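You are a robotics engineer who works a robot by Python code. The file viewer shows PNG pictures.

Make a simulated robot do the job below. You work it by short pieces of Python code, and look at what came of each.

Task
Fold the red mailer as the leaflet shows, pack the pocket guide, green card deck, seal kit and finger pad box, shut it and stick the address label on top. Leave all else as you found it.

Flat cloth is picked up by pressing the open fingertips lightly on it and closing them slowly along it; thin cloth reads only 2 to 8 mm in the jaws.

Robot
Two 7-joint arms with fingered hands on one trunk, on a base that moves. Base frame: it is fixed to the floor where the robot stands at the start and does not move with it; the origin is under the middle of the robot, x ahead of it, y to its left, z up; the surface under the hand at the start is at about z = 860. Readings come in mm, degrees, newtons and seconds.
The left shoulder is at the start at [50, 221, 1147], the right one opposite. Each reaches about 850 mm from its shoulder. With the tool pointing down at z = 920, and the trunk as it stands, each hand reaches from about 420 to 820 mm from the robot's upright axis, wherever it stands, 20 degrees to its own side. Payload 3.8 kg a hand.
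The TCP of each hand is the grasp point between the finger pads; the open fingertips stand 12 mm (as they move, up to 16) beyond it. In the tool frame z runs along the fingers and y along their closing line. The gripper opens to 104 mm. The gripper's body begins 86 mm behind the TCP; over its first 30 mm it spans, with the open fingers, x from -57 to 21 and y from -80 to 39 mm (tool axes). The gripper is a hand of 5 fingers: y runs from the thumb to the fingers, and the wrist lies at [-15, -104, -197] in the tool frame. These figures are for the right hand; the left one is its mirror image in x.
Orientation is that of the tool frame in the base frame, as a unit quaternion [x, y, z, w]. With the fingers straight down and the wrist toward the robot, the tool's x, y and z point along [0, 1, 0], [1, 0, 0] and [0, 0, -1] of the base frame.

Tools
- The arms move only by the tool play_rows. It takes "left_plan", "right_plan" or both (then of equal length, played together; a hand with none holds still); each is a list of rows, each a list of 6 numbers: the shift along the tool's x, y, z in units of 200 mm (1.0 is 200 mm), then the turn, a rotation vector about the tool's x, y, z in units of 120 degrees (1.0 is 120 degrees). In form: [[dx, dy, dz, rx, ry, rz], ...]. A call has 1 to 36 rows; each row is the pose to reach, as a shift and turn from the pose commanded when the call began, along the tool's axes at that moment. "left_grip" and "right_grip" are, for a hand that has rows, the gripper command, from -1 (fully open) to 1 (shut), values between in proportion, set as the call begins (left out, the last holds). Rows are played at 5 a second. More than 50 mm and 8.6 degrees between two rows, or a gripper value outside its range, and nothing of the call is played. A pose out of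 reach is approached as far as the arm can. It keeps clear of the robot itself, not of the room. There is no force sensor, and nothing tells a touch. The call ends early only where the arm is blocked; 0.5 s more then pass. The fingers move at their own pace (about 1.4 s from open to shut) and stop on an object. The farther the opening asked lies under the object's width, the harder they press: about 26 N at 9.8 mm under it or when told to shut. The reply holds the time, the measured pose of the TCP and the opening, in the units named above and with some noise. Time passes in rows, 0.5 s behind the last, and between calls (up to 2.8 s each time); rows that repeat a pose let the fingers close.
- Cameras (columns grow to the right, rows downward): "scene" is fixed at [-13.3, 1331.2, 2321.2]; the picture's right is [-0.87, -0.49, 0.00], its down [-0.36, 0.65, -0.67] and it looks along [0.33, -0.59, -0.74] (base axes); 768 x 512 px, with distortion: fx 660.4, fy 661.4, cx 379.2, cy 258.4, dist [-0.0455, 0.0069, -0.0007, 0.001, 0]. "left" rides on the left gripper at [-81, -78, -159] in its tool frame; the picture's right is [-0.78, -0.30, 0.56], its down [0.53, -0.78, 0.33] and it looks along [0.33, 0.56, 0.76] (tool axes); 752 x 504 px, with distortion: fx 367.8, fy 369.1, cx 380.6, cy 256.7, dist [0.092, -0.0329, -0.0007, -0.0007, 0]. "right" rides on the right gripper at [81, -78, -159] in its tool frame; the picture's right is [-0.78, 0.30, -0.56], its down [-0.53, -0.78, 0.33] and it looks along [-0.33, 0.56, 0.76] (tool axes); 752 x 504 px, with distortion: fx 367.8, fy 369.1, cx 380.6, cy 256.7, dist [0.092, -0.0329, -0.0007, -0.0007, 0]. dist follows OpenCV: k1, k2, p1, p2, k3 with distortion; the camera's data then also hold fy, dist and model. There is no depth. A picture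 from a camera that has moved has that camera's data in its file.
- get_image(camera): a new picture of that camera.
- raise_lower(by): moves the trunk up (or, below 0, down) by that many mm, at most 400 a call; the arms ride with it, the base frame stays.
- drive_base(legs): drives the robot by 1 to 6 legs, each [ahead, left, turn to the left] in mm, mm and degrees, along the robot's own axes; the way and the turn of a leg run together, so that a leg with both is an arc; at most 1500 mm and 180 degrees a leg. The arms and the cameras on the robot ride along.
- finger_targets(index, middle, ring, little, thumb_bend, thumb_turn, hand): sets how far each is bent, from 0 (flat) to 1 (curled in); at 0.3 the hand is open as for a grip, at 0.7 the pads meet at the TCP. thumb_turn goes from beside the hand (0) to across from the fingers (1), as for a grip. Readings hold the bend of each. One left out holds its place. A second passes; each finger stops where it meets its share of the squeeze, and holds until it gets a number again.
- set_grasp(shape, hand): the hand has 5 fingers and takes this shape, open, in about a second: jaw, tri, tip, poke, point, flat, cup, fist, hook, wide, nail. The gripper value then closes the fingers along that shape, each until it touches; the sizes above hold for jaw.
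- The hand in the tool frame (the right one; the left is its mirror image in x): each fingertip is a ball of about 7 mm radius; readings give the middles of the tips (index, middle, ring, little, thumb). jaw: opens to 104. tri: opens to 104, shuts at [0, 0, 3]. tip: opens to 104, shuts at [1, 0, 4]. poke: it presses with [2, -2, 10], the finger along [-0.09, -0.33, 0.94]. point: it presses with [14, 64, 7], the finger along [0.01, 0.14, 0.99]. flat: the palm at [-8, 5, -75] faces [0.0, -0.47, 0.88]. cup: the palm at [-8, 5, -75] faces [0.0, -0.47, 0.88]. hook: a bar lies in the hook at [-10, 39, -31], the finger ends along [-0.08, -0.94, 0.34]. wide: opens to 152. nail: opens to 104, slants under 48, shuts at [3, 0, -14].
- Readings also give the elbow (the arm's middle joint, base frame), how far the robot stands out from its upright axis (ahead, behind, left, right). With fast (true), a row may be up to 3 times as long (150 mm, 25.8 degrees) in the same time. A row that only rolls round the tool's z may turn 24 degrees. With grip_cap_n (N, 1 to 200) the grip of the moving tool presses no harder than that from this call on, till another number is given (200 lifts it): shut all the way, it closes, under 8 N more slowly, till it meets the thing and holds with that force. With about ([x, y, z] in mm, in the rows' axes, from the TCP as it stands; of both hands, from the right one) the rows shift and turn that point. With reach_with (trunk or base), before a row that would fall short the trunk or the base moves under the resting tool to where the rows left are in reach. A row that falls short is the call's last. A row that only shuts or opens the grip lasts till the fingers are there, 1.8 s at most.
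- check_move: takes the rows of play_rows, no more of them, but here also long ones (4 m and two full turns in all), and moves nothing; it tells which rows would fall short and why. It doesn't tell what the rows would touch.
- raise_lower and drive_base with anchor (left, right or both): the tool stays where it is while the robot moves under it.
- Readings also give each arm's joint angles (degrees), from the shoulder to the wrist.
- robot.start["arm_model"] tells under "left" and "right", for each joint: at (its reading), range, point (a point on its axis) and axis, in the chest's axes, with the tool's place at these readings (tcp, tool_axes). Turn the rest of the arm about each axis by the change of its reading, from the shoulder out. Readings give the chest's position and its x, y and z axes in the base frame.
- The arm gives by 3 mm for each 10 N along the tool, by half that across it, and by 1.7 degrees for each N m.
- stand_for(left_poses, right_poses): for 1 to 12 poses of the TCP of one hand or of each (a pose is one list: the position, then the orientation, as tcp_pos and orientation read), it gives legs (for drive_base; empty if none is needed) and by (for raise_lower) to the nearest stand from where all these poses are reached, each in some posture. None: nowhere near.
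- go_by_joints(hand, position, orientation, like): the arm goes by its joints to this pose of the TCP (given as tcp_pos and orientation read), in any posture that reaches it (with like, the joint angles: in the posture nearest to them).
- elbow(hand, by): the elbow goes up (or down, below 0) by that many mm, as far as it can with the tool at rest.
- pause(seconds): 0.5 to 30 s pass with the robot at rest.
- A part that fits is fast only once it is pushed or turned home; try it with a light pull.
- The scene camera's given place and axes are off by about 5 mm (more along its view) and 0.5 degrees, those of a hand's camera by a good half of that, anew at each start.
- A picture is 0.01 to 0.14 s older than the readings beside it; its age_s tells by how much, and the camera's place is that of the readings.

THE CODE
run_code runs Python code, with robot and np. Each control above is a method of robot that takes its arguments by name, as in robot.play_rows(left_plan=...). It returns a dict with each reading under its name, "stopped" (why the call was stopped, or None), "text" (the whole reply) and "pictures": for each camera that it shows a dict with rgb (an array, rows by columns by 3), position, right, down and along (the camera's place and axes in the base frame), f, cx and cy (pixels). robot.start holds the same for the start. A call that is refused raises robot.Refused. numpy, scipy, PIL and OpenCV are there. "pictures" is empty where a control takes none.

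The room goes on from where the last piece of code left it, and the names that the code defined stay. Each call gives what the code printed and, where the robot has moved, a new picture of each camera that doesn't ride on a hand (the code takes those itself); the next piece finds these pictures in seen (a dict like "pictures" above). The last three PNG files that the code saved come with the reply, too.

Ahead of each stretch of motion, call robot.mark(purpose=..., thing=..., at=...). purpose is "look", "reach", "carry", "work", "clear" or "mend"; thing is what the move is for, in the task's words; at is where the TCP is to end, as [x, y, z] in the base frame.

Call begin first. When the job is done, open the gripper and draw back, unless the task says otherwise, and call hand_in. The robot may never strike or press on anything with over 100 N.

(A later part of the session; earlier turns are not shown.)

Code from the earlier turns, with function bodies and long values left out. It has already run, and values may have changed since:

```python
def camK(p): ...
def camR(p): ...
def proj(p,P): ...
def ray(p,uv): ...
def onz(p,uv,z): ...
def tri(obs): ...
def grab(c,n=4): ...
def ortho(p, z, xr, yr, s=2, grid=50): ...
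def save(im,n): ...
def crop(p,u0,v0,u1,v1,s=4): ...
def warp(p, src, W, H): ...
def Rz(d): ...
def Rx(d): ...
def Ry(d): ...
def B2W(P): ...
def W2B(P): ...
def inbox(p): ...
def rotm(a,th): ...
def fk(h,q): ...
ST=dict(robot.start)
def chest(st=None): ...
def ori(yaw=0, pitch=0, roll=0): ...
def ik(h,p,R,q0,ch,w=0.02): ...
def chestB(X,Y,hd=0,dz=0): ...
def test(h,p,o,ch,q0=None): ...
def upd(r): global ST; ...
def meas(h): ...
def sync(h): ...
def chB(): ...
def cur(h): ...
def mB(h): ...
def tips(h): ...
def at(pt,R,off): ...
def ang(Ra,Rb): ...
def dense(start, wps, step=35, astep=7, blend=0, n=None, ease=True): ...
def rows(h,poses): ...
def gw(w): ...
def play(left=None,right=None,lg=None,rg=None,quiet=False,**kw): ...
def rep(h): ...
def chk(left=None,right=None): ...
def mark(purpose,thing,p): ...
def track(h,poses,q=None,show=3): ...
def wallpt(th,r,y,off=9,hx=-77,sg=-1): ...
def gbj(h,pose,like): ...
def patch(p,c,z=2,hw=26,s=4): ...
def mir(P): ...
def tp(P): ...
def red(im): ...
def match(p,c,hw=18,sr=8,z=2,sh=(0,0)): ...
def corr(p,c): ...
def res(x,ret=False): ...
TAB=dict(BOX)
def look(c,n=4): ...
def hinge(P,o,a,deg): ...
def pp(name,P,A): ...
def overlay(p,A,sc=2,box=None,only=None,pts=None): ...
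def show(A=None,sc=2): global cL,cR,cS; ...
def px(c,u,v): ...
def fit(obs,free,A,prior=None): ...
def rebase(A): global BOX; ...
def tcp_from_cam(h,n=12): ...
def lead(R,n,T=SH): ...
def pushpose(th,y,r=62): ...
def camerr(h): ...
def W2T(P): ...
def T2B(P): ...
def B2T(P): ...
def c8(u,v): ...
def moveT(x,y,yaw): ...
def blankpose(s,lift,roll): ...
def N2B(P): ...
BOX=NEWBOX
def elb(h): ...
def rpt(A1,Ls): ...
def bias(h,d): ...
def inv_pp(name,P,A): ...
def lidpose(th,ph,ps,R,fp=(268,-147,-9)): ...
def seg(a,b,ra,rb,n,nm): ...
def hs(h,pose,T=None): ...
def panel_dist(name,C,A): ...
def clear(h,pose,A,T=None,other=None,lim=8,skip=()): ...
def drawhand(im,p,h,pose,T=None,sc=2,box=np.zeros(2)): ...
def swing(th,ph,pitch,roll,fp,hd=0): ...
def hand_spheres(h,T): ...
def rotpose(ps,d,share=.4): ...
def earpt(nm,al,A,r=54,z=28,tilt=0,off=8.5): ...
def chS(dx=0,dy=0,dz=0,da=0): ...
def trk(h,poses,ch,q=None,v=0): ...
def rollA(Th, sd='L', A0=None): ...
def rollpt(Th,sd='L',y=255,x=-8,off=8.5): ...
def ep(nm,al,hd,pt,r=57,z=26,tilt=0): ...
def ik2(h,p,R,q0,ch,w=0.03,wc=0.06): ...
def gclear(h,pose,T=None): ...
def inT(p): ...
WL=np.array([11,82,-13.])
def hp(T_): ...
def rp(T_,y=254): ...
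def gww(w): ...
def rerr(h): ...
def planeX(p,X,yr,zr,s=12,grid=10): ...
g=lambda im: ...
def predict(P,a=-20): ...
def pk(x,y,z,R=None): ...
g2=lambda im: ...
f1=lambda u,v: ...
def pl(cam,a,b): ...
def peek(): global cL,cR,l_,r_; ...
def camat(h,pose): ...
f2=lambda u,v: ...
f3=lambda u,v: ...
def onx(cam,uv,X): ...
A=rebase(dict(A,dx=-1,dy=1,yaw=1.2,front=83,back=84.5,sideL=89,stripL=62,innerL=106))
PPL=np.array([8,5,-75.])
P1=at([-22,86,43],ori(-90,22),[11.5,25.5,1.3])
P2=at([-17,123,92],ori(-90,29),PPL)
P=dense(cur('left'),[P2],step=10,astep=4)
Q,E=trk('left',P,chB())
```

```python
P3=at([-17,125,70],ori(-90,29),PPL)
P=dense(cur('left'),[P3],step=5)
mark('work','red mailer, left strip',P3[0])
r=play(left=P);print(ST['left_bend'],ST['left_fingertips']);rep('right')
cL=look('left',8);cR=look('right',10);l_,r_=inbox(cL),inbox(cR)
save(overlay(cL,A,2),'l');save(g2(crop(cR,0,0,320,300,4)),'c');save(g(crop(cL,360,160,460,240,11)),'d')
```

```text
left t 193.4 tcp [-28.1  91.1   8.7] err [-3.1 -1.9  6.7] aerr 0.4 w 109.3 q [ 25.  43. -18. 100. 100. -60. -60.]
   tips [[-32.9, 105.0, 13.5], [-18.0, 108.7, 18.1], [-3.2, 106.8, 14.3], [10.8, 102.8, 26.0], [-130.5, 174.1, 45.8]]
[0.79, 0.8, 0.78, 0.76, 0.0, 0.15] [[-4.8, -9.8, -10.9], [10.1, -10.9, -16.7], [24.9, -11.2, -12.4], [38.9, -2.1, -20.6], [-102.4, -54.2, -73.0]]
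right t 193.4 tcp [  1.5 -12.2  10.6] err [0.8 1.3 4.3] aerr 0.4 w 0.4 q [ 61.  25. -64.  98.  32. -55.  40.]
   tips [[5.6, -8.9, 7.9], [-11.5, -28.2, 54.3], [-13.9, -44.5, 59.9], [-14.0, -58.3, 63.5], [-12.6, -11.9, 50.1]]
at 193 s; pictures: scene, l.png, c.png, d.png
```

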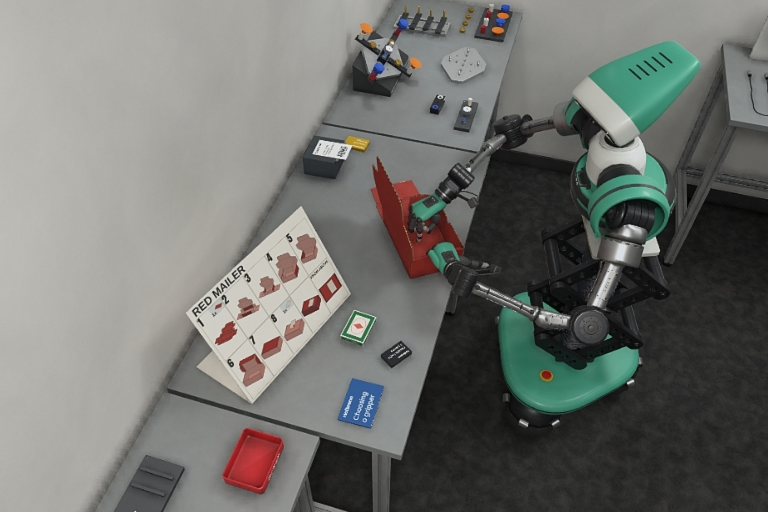

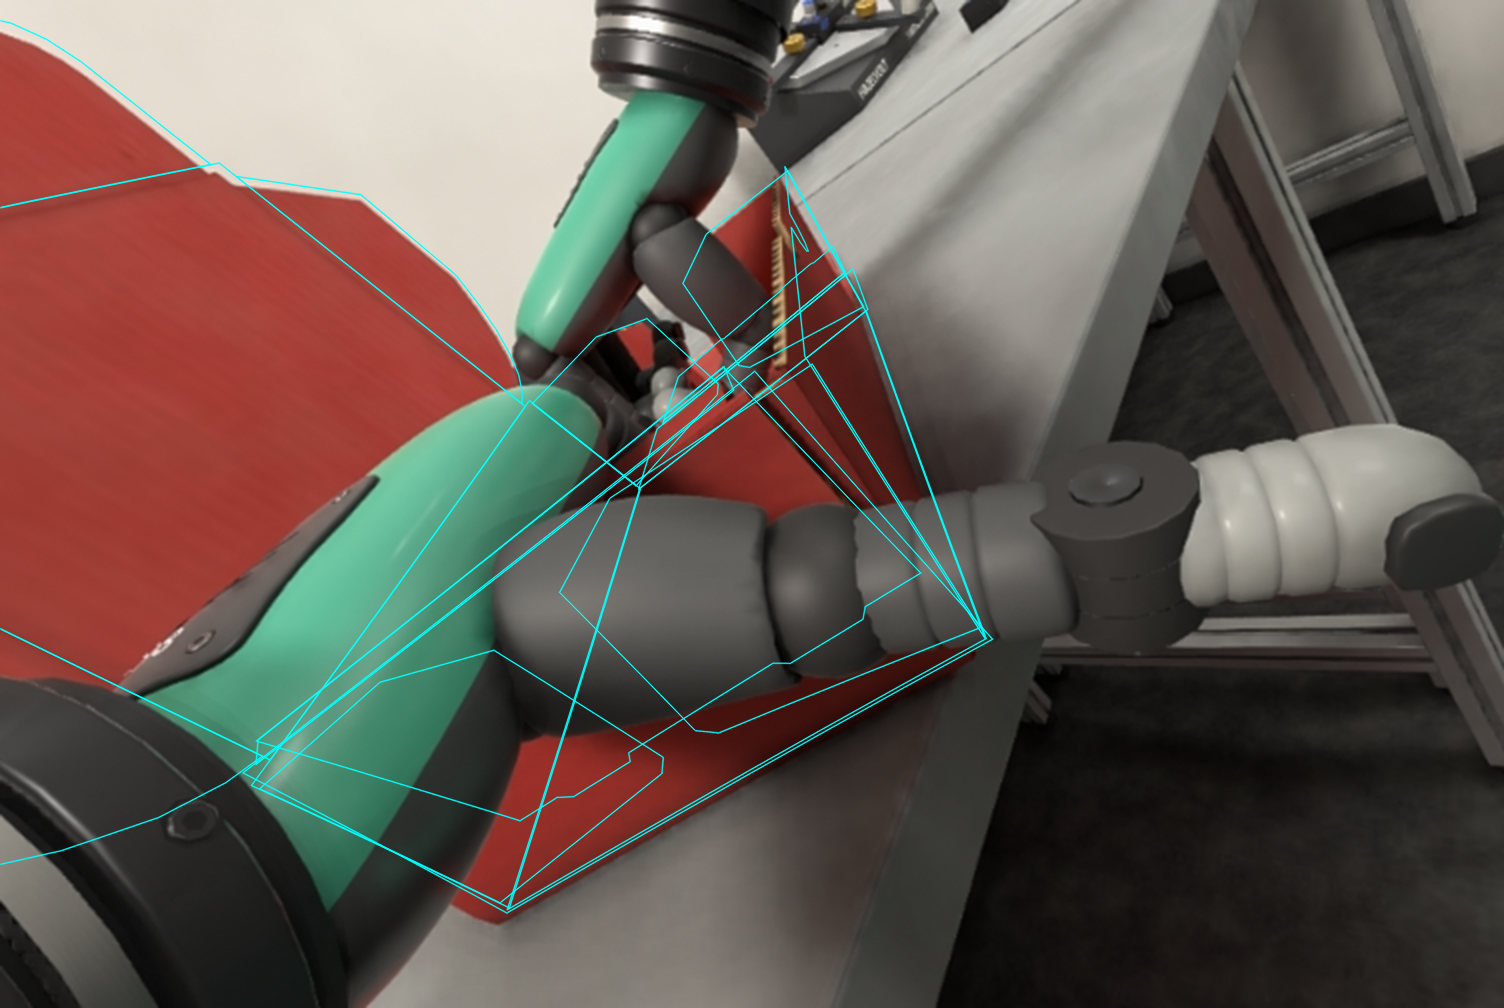

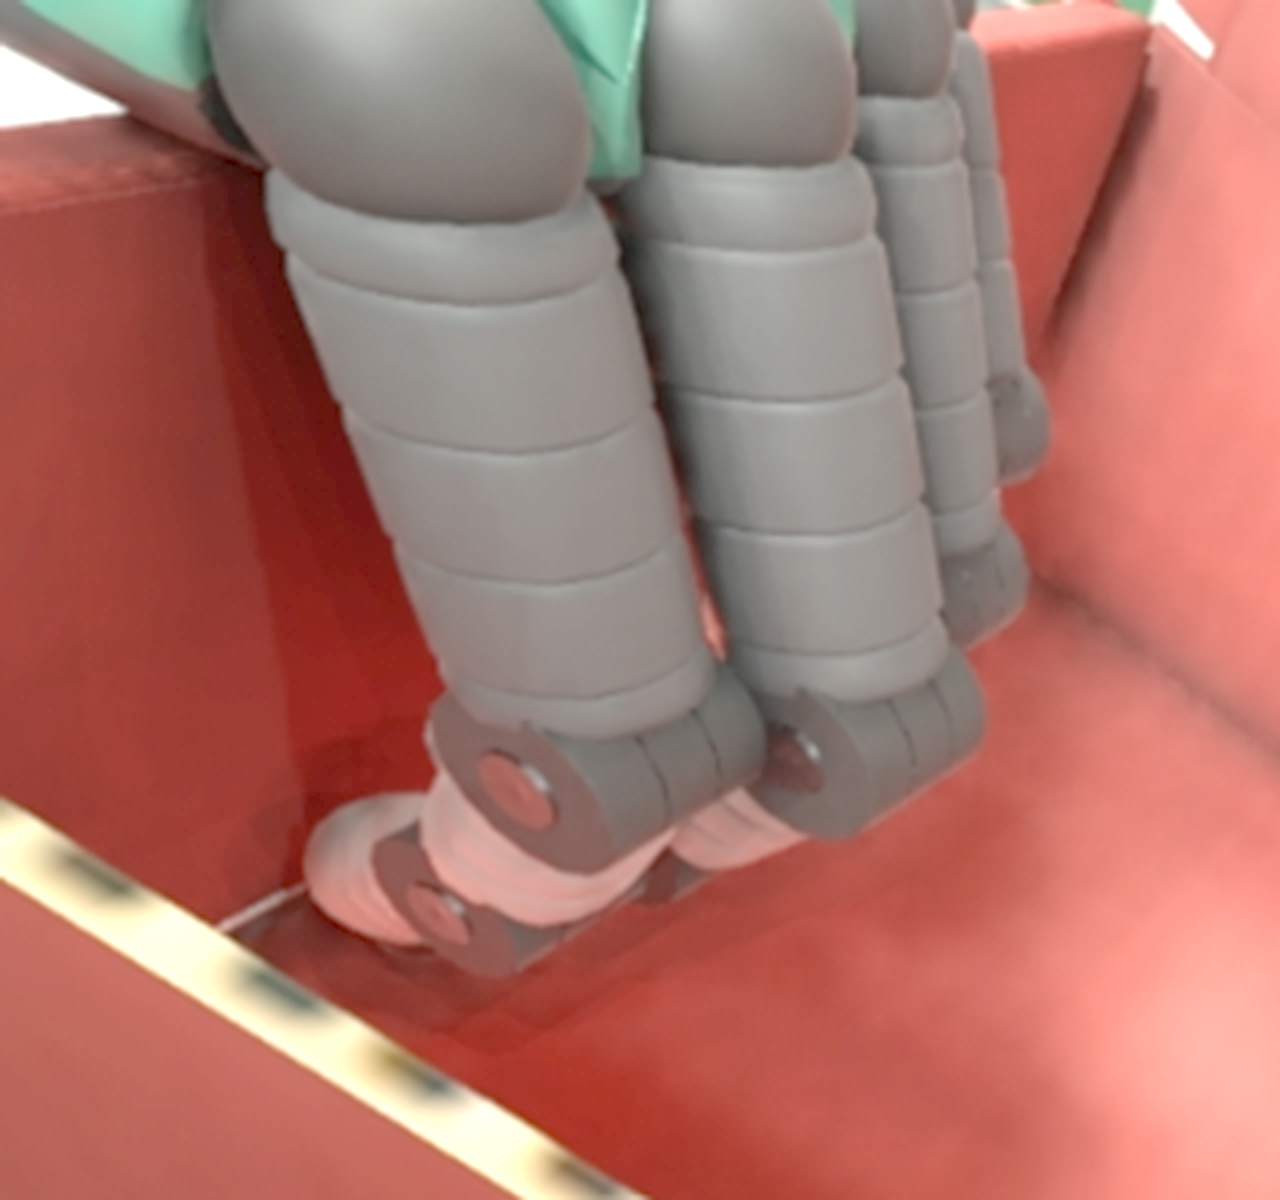

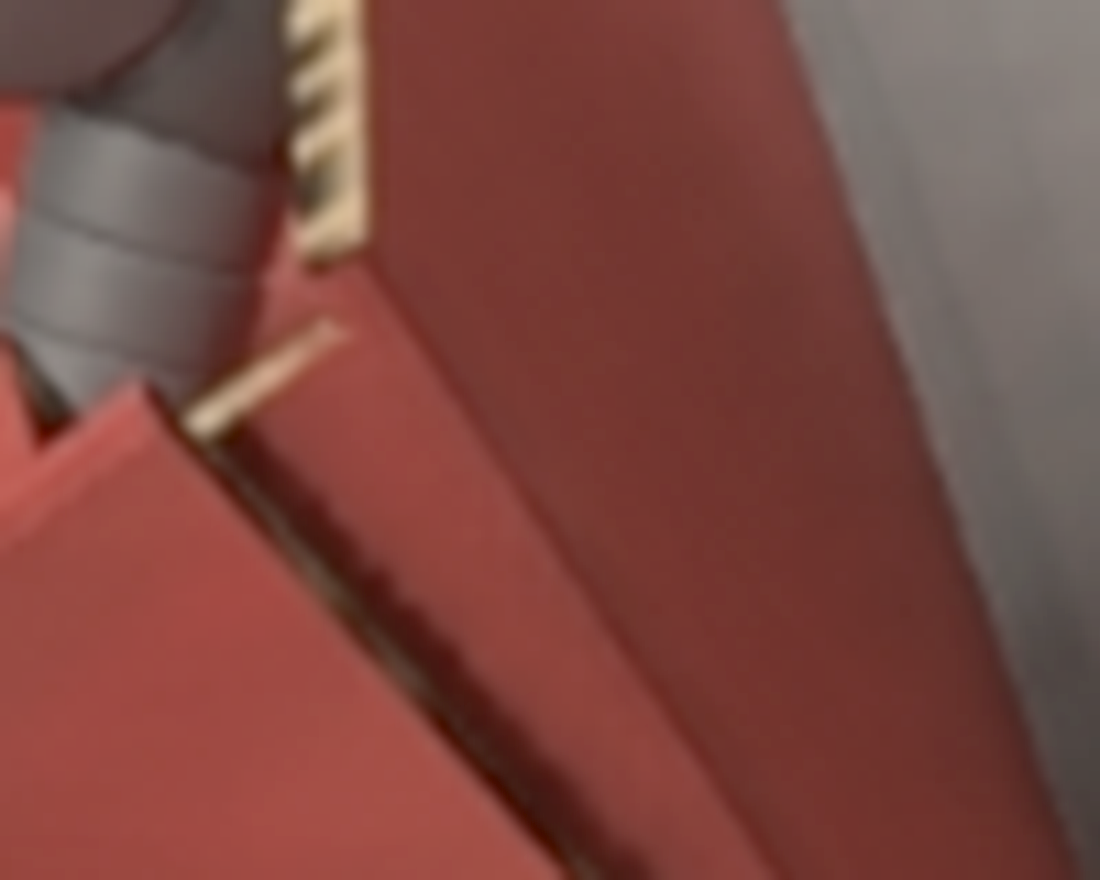

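```python
b0=g(crop(cL,335,165,405,225,10));b1=g2(crop(cR,30,190,130,260,7))
P4=at([-17,125,59],ori(-90,29),PPL)
P=dense(cur('left'),[P4],step=4)+[P4]
mark('work','red mailer, left strip',P4[0])
r=play(left=P);print(ST['left_bend'],ST['left_fingertips']);rep('right')
cL=look('left',8);cR=look('right',10);l_,r_=inbox(cL),inbox(cR)
save(np.hstack([b0,g(crop(cL,335,165,405,225,10))]),'d');save(np.hstack([b1,g2(crop(cR,30,190,130,260,7))]),'e');save(g2(crop(cR,0,0,320,300,4)),'c')
```

```text
left t 194.6 tcp [-26.6  89.8   7. ] err [-1.6 -3.2 16. ] aerr 0.9 w 107.9 q [ 25.  42. -18.  99. 100. -60. -60.]
   tips [[-31.5, 105.2, 12.5], [-16.6, 107.4, 16.6], [-1.8, 105.6, 12.9], [14.8, 100.6, 24.9], [-132.0, 167.4, 47.2]]
[0.79, 0.8, 0.78, 0.75, 0.11, 0.11] [[-4.8, -10.8, -12.3], [10.1, -10.9, -16.7], [24.9, -11.2, -12.4], [41.6, -1.2, -20.3], [-104.7, -48.1, -74.0]]
right t 194.6 tcp [  2.1 -11.9  11.8] err [1.4 1.6 5.5] aerr 0.5 w 0.4 q [ 61.  25. -64.  98.  32. -55.  40.]
   tips [[6.1, -8.7, 9.1], [-11.0, -28.0, 55.4], [-13.3, -44.3, 61.1], [-13.5, -58.1, 64.6], [-12.1, -11.7, 51.3]]
at 195 s; pictures: scene, d.png, e.png, c.png
```

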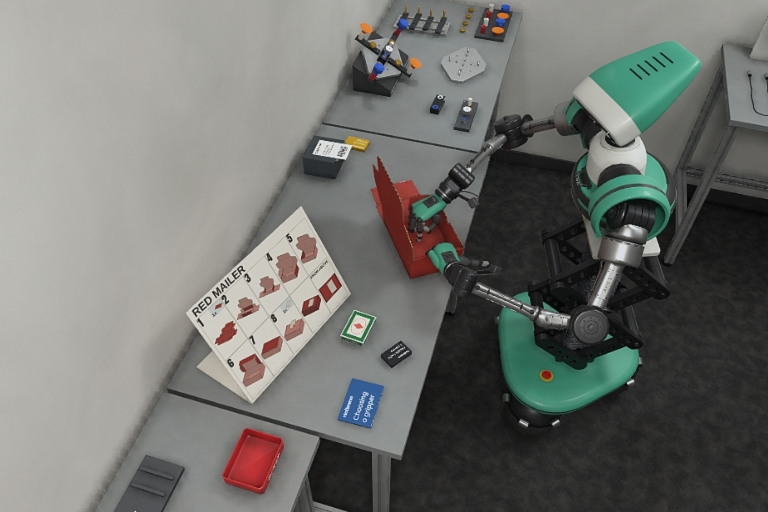

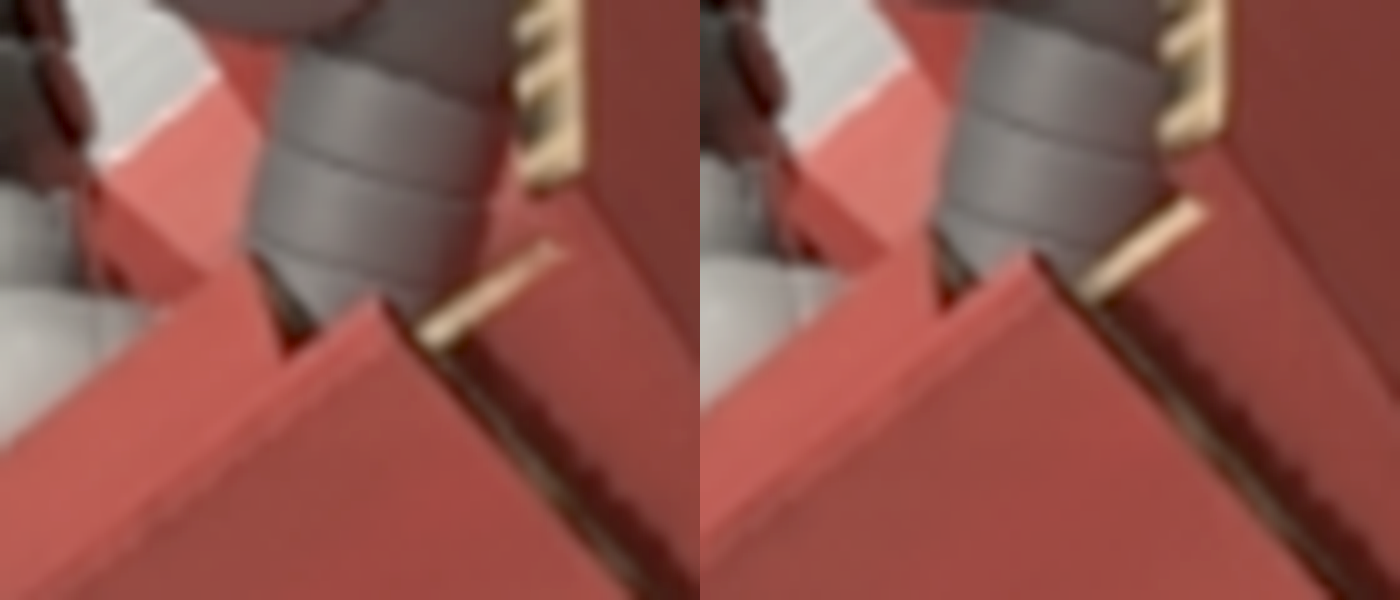

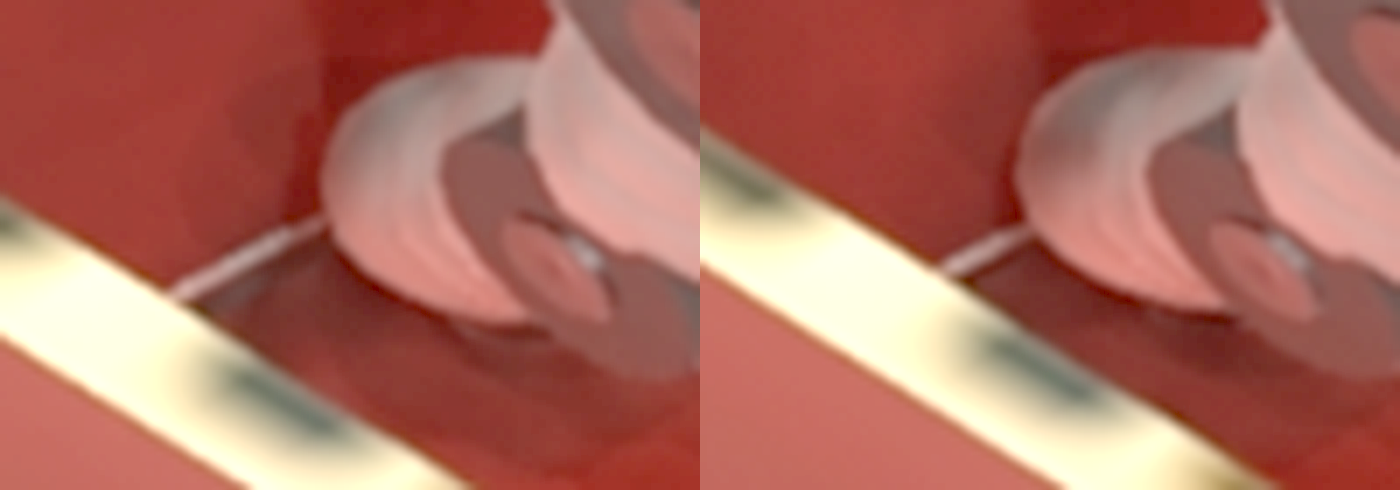

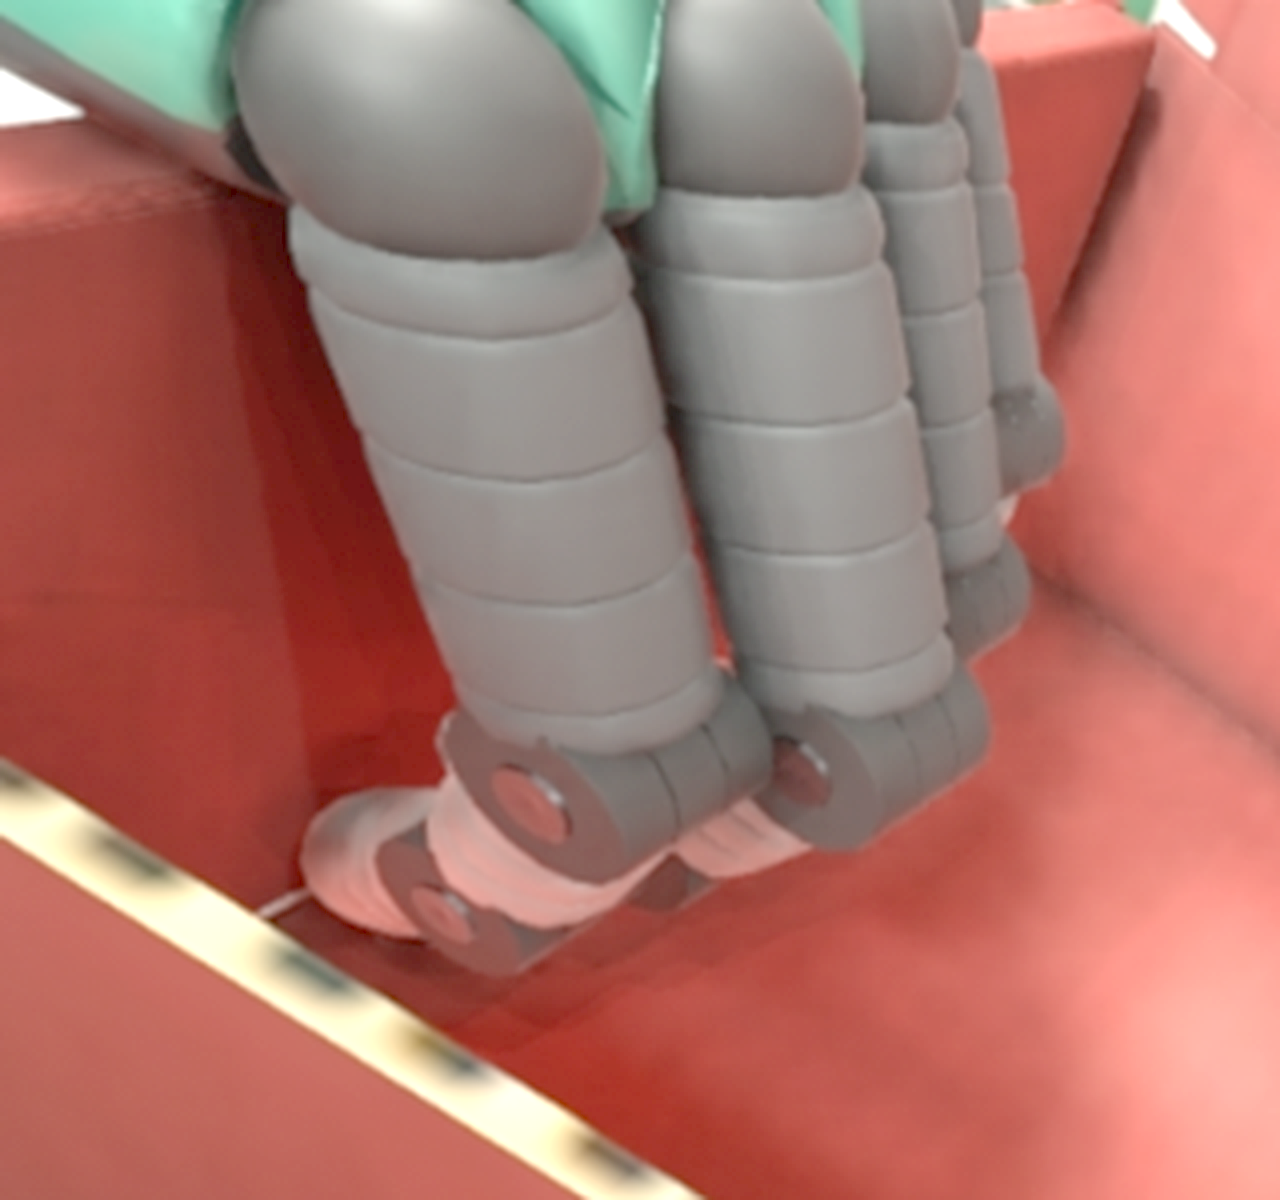

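```python
b0=g(crop(cL,335,165,405,225,10));b1=g2(crop(cR,30,190,130,260,7))
P5=at([-17,126,54.5],ori(-90,29),PPL)
P=dense(cur('left'),[P5],step=2.5)+[P5]*2
mark('work','red mailer, left strip',P5[0])
r=play(left=P);print(ST['left_bend'],ST['left_fingertips']);rep('right')
cL=look('left',8);cR=look('right',10);l_,r_=inbox(cL),inbox(cR)
save(np.hstack([b0,g(crop(cL,335,165,405,225,10))]),'d');save(np.hstack([b1,g2(crop(cR,30,190,130,260,7))]),'e');save(g2(crop(cR,0,0,320,300,4)),'c')
```

```text
left t 195.8 tcp [-27.   91.8   6.3] err [-2.  -2.2 19.8] aerr 0.8 w 116.9 q [ 25.  42. -18.  99.  99. -60. -60.]
   tips [[-31.5, 108.1, 12.8], [-17.1, 109.3, 15.9], [-2.2, 107.6, 12.1], [13.5, 103.1, 23.4], [-135.3, 175.1, 59.8]]
[0.8, 0.8, 0.78, 0.75, 0.01, 0.01] [[-4.4, -11.2, -13.5], [10.1, -10.9, -16.7], [24.9, -11.2, -12.4], [40.8, -2.0, -20.0], [-107.5, -47.1, -88.0]]
right t 195.8 tcp [  2.1 -12.1  11.8] err [1.4 1.4 5.5] aerr 0.5 w 0.4 q [ 61.  25. -64.  98.  32. -55.  40.]
   tips [[6.2, -8.9, 9.1], [-10.9, -28.2, 55.4], [-13.3, -44.5, 61.1], [-13.4, -58.3, 64.6], [-12.1, -11.9, 51.3]]
at 196 s; pictures: scene, d.png, e.png, c.png
```

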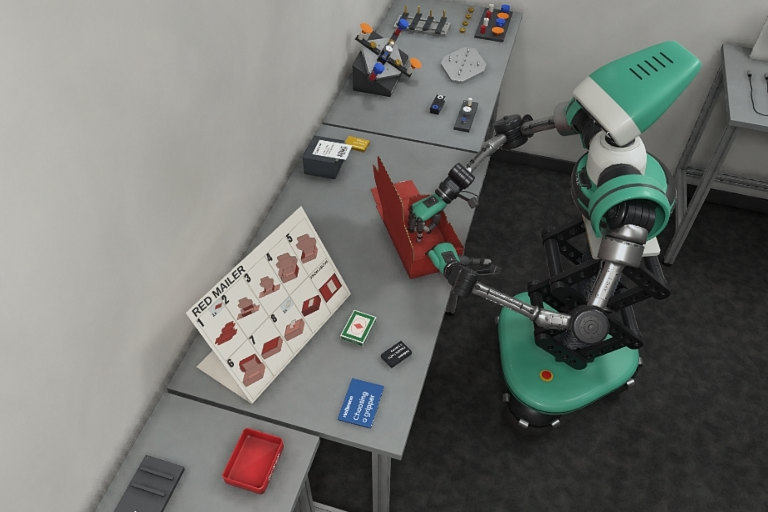

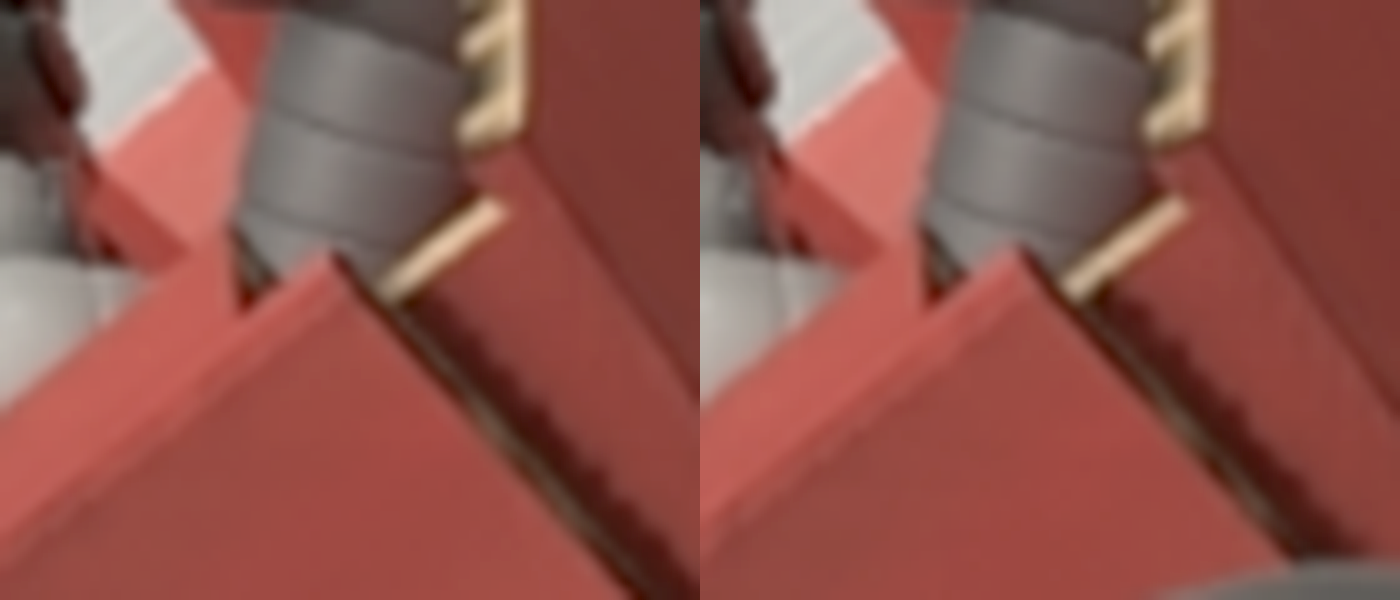

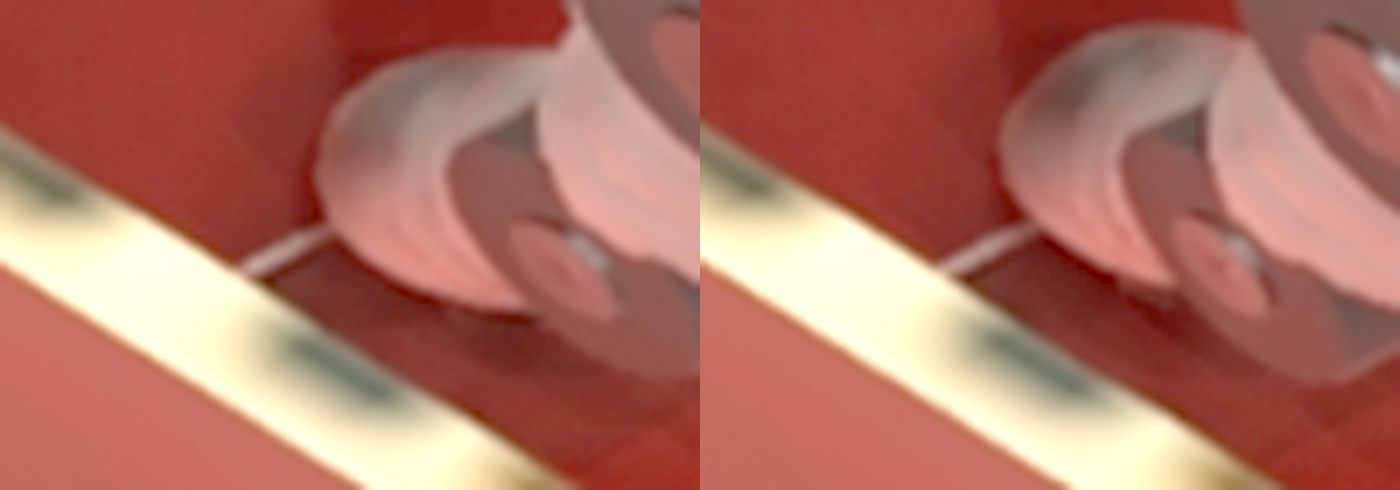

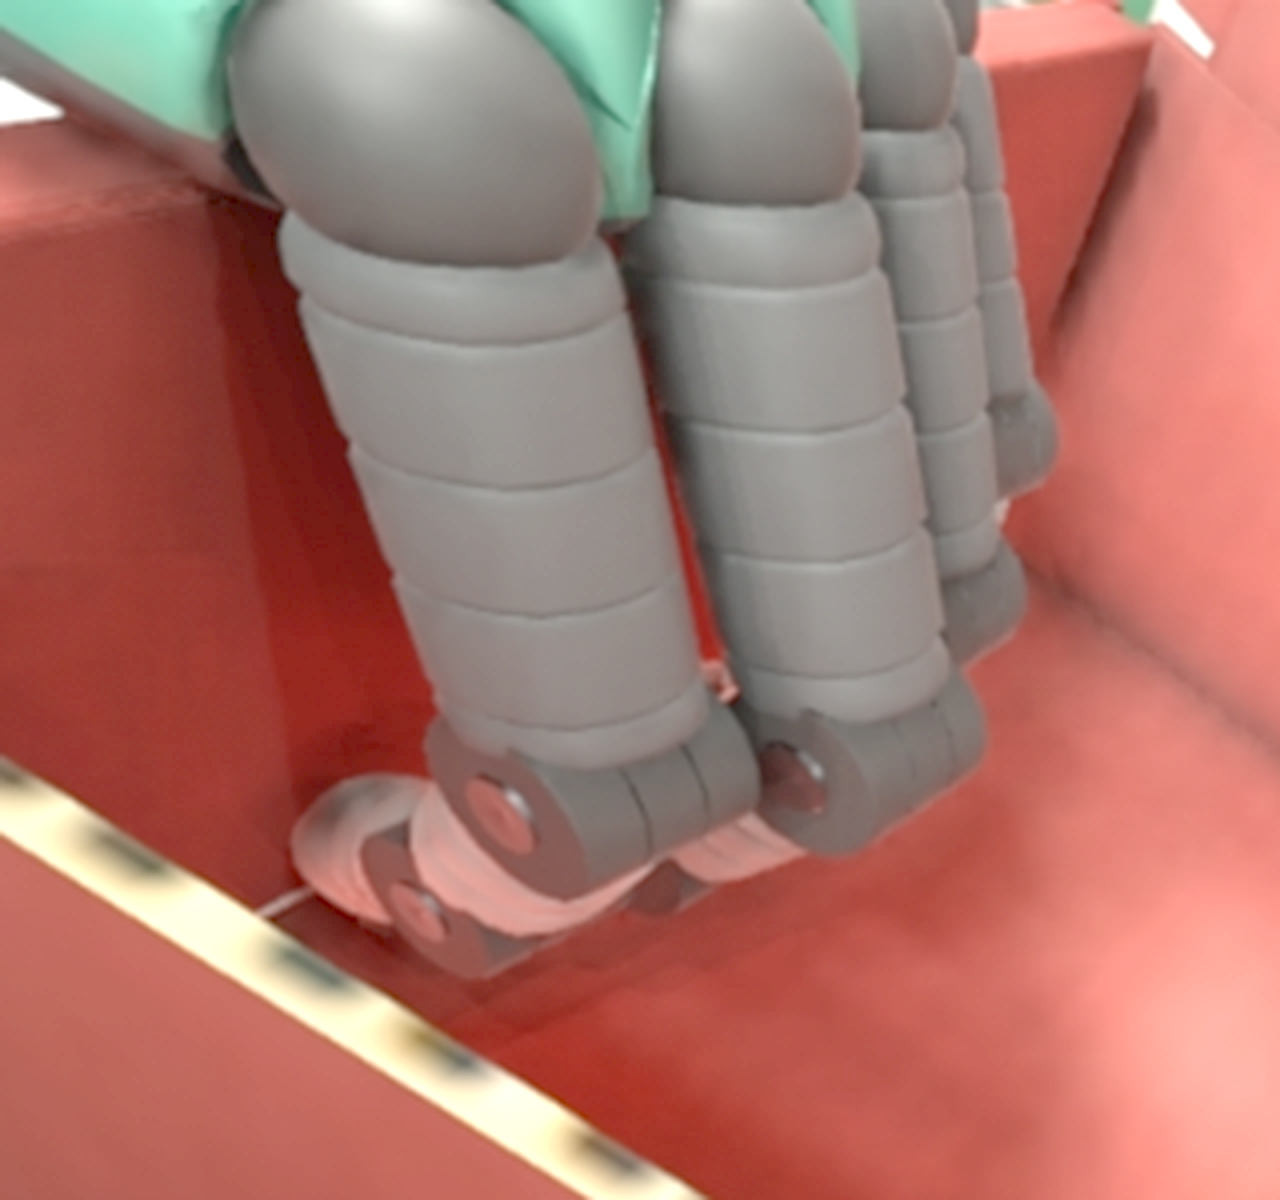

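```python
b0=g(crop(cL,335,165,405,225,10));b1=g2(crop(cR,30,190,130,260,7))
mark('clear','red mailer, left inner wall',at([-17,121,92],ori(-90,29),PPL)[0])
r=upd(robot.finger_targets(index=.755,middle=.755,ring=.755,little=.72,hand='left'));rep('left')
W=[at([-17,124,72],ori(-90,29),PPL),at([-17,123,80],ori(-90,29),PPL),at([-17,120,92],ori(-90,29),PPL)]
P=dense(cur('left'),W,step=8)
r=play(left=P);print(ST['left_bend'],ST['left_fingertips'])
cL=look('left',8);cR=look('right',10);l_,r_=inbox(cL),inbox(cR)
save(g(crop(cL,350,180,450,260,10)),'d');save(np.hstack([b1,g2(crop(cR,30,190,130,260,7))]),'e');save(g2(crop(cR,0,0,320,300,4)),'c')
```

```text
left t 197.1 tcp [-26.9  92.8   5.5] err [-1.9 -1.3 19. ] aerr 1.1 w 119.0 q [ 25.  43. -18. 100.  99. -60. -60.]
   tips [[-31.8, 106.5, 10.3], [-17.2, 99.4, 10.7], [-1.8, 103.4, 10.2], [17.2, 93.7, 22.6], [-134.6, 176.2, 60.6]]
left t 198.8 tcp [-25.3  88.1  22.9] err [-0.3  0.1 -1.1] aerr 0.4 w 123.9 q [ 26.  43. -17. 101.  99. -61. -57.]
   tips [[-29.9, 94.8, 25.7], [-15.7, 93.5, 26.0], [-0.1, 96.2, 28.3], [17.9, 90.8, 38.7], [-132.5, 171.7, 78.5]]
[0.76, 0.75, 0.75, 0.72, 0.0, 0.01] [[-4.6, -4.5, -5.7], [9.6, -3.2, -5.3], [25.2, -4.3, -8.6], [43.2, 5.6, -15.0], [-106.8, -46.5, -89.6]]
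at 199 s; pictures: scene, d.png, e.png, c.png
```

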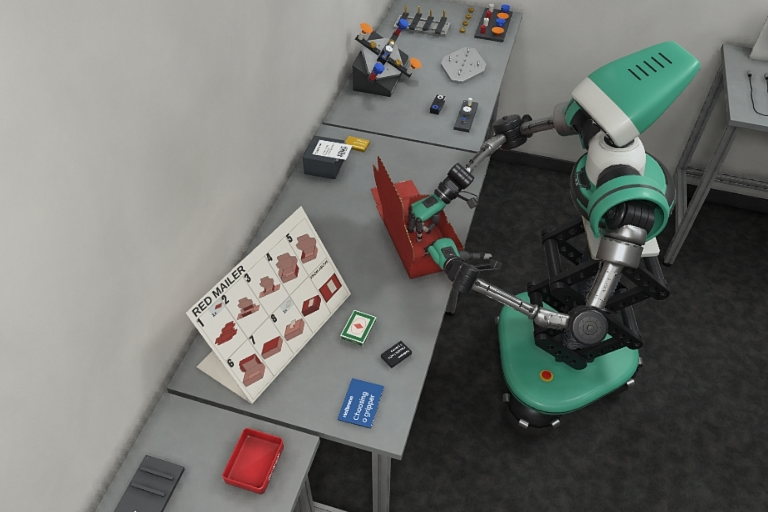

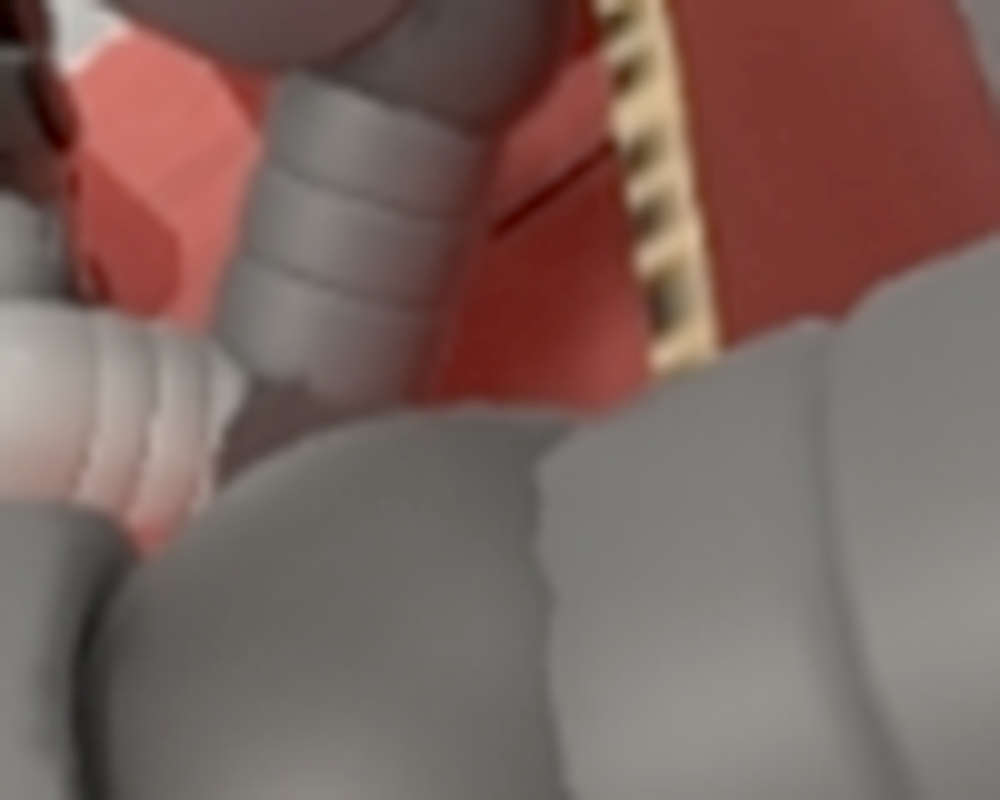

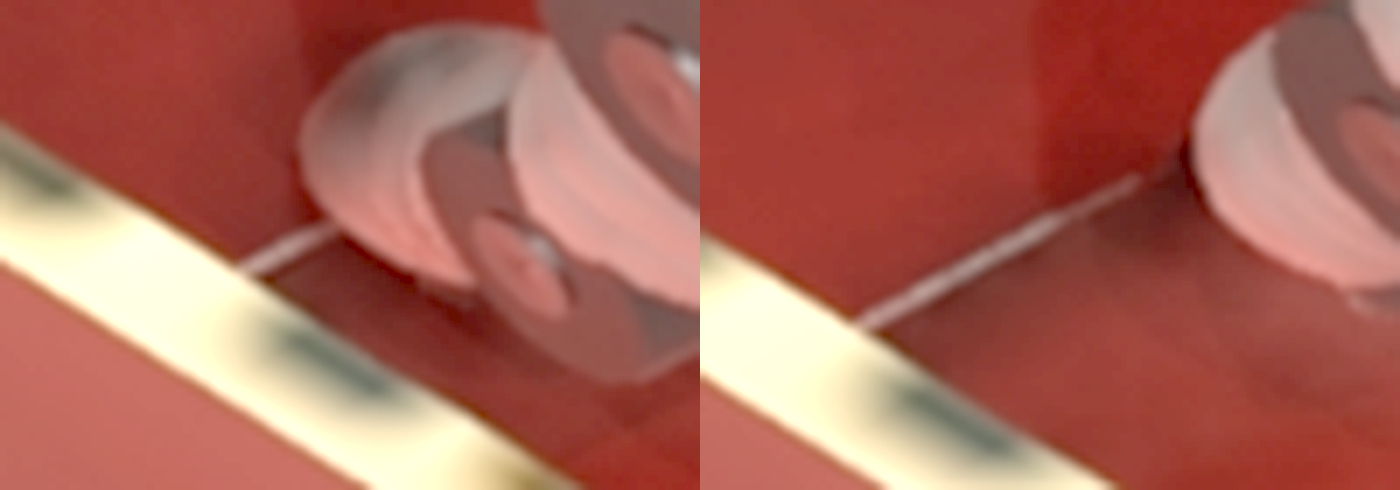

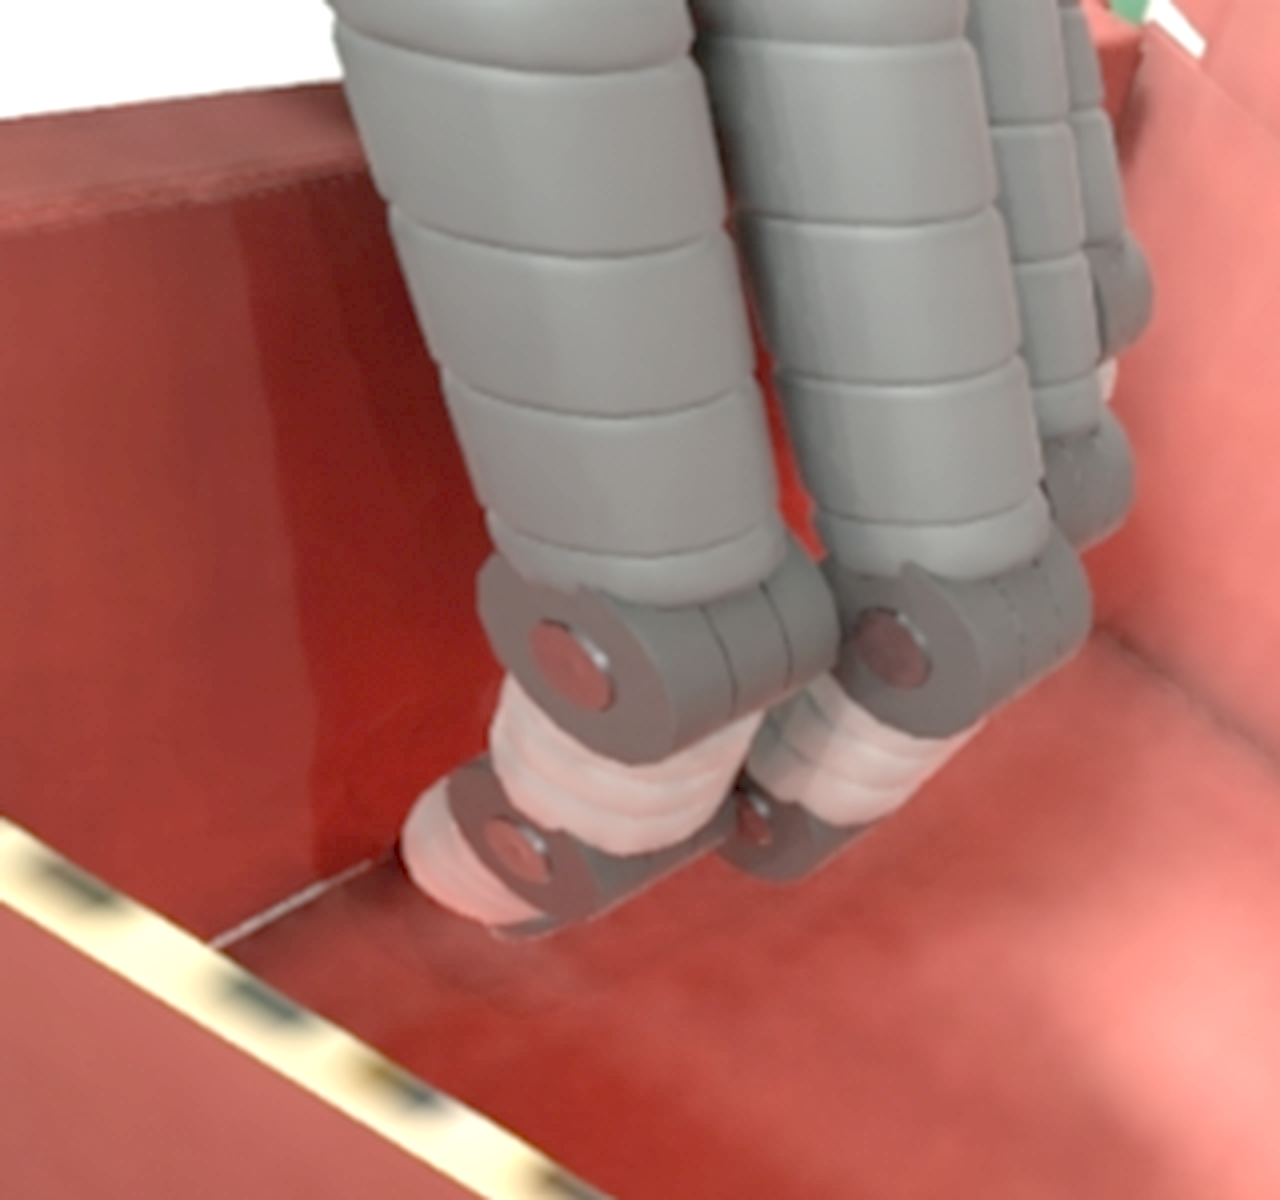

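```python
print(WL,TAB,ST['robot x, y, heading'],B2T([0,0,0]),BOX['a']-TAB['a'])
```

```text
[ 11.  82. -13.] {'o': array([564.79,  45.79, 860.  ]), 'a': 12.9} [77.7, -228.1, 27.7] [-6.82 46.7   0.  ] 34.70653202704697
at 199 s; pictures: none, as the robot has not moved
```

```python
WR=np.array([-11,82,-13.]);PPR=np.array([-8,5,-75.])
def T2W(P): return np.asarray(P,float)@Rz(TAB['a']).T+TAB['o']
def legto(xT,yT,hT):
    x,y,hd=ST['robot x, y, heading'];d=Rz(-hd)@(T2W([xT,yT,0])-[x,y,860]);return d[0],d[1],0,hT+TAB['a']-hd
def hpR(T_): return ori(np.interp(T_,[0,60,150],[80,85,89]),np.interp(T_,[0,30,90,185],[32,31,25,10]))
def rpR(T_): return at(rollpt(T_,'R',y=np.interp(T_,[0,100,182],[254,254,244]),x=np.interp(T_,[0,45],[-22,-12]))[0],hpR(T_),WR)
def rpath():
    W=[at([-35,-303,70],hpR(0),WR),at([-35,-303,-22],hpR(0),WR),at([-24,-257,-30],hpR(0),WR)]+[rpR(t) for t in list(range(0,180,15))+[182]]
    W+=[(np.array([-22,-108,58.]),ori(89,10)),(np.array([-25,-112,28.]),ori(90,20)),at([-17,-123,92],ori(90,29),PPR),at([-17,-126,70],ori(90,29),PPR)]
    return W
B0=dict(BOX)
BOX={'o':T2W([-30,30,0]),'a':TAB['a']-30}
qR0=np.array([40,45,-30,105,100,-60,0.]);
for st in[(-568,201,-11),(-540,200,-12),(-540,160,-8),(-560,230,-18),(-530,230,-18)]:
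    ch=chS(*legto(*st))
    q0=np.array(ST['right_joint angles'])
    pre=dense(at([-60,-250,120],ori(30,20),WR),[rpath()[0]])
    Q,E=trk('right',pre+dense(rpath()[0],rpath()[1:],step=30,ease=False),ch,q0);Q=Q[len(pre):]
    QL,EL=trk('left',dense((np.array([-77,12,50.]),ori(-20,8)),[(np.array([-77,12,4.]),ori(0,2))]),ch,np.array([50,40,-40,100,40,-80,20.]))
    print(st,'e %.1f'%E.max(),Q.min(0).round(),Q.max(0).round(),'L',EL.max().round(1),QL[-1].round())
BOX=dict(B0)
```

```text
(-568, 201, -11) e 42.8 [ -6.  30. -13.  86.  81. -90. -88.] [ 35.  43.  35. 107. 107. -73. -41.] L 0.0 [ 47.  19. -54. 110.  19. -86.  41.]
(-540, 200, -12) e 51.4 [-13.  34. -14.  88.  85. -88. -90.] [ 32.  49.  36. 112. 112. -69. -39.] L 0.0 [ 45.  20. -55. 116.  17. -89.  44.]
(-540, 160, -8) e 78.2 [-64.  48.  23.  98. 127. -69. -97.] [-27. 116.  48. 120. 162. -19. -54.] L 0.0 [ 44.  23. -54. 119.  20. -87.  41.]
(-560, 230, -18) e 18.8 [ 11.  21. -13.  76.  75. -98. -89.] [ 41.  35.  26.  99. 100. -82. -47.] L 0.0 [ 46.  21. -52. 113.  17. -89.  46.]
(-530, 230, -18) e 29.4 [  5.  24. -11.  79.  78. -99. -90.] [ 36.  36.  31. 105. 103. -82. -45.] L 0.0 [ 44.  21. -54. 118.  14. -92.  49.]
at 199 s; pictures: none, as the robot has not moved
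```

```python
BOX={'o':T2W([-30,30,0]),'a':TAB['a']-30}
ch=chS(*legto(-568,201,-11));print(ch[0].round())
W=rpath()
q=np.array([35,45,0,105,100,-70,-45.])
for p in W:
    q,e=ik('right',p[0],p[1],q,ch);print(p[0].round(),round(e,1),q.round())
BOX=dict(B0)
```

```text
[-539. -117.  292.]
[ -57. -363.   16.] 0.0 [ -4.  35.  38.  96. 106. -94. -74.]
[ -57. -363.  -76.] 0.0 [ -3.  32.  32.  85. 102. -92. -88.]
[ -46. -317.  -84.] 0.0 [ -0.  29.  27.  88.  98. -87. -86.]
[ -44. -314.  -62.] 0.0 [ -0.  30.  28.  91.  99. -87. -82.]
[ -39. -313.  -31.] 0.0 [  1.  32.  28.  93. 100. -89. -78.]
[ -35. -306.   -2.] 0.0 [  3.  34.  28.  96. 101. -90. -73.]
[ -30. -294.   26.] 0.0 [  6.  36.  26.  98. 100. -90. -68.]
[ -29. -275.   51.] 0.0 [  9.  38.  23. 101. 100. -90. -63.]
[ -28. -252.   70.] 0.0 [ 12.  39.  20. 104.  99. -89. -58.]
[ -27. -226.   83.] 0.0 [ 16.  39.  15. 106.  97. -88. -54.]
[ -27. -199.   90.] 0.0 [ 21.  40.  10. 107.  93. -87. -50.]
[ -26. -172.   90.] 0.0 [ 25.  39.   4. 107.  90. -86. -46.]
[ -25. -163.   86.] 0.0 [ 27.  39.   1. 107.  88. -87. -45.]
[ -24. -157.   79.] 0.0 [ 29.  39.  -2. 106.  86. -87. -45.]
[ -24. -153.   71.] 0.0 [ 30.  39.  -4. 106.  84. -87. -44.]
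[ -24. -151.   62.] 0.0 [ 31.  39.  -6. 106.  82. -88. -43.]
[ -22. -108.   58.] 0.0 [ 36.  34. -13. 104.  77. -86. -40.]
[ -25. -112.   28.] 0.0 [ 26.  32.  -6. 102.  83. -81. -51.]
[-25. -91.  24.] 0.0 [ 23.  28.  -3. 100.  87. -77. -58.]
[-25. -94.   2.] 0.0 [ 22.  27.  -3.  98.  87. -76. -61.]
at 199 s; pictures: none, as the robot has not moved
```

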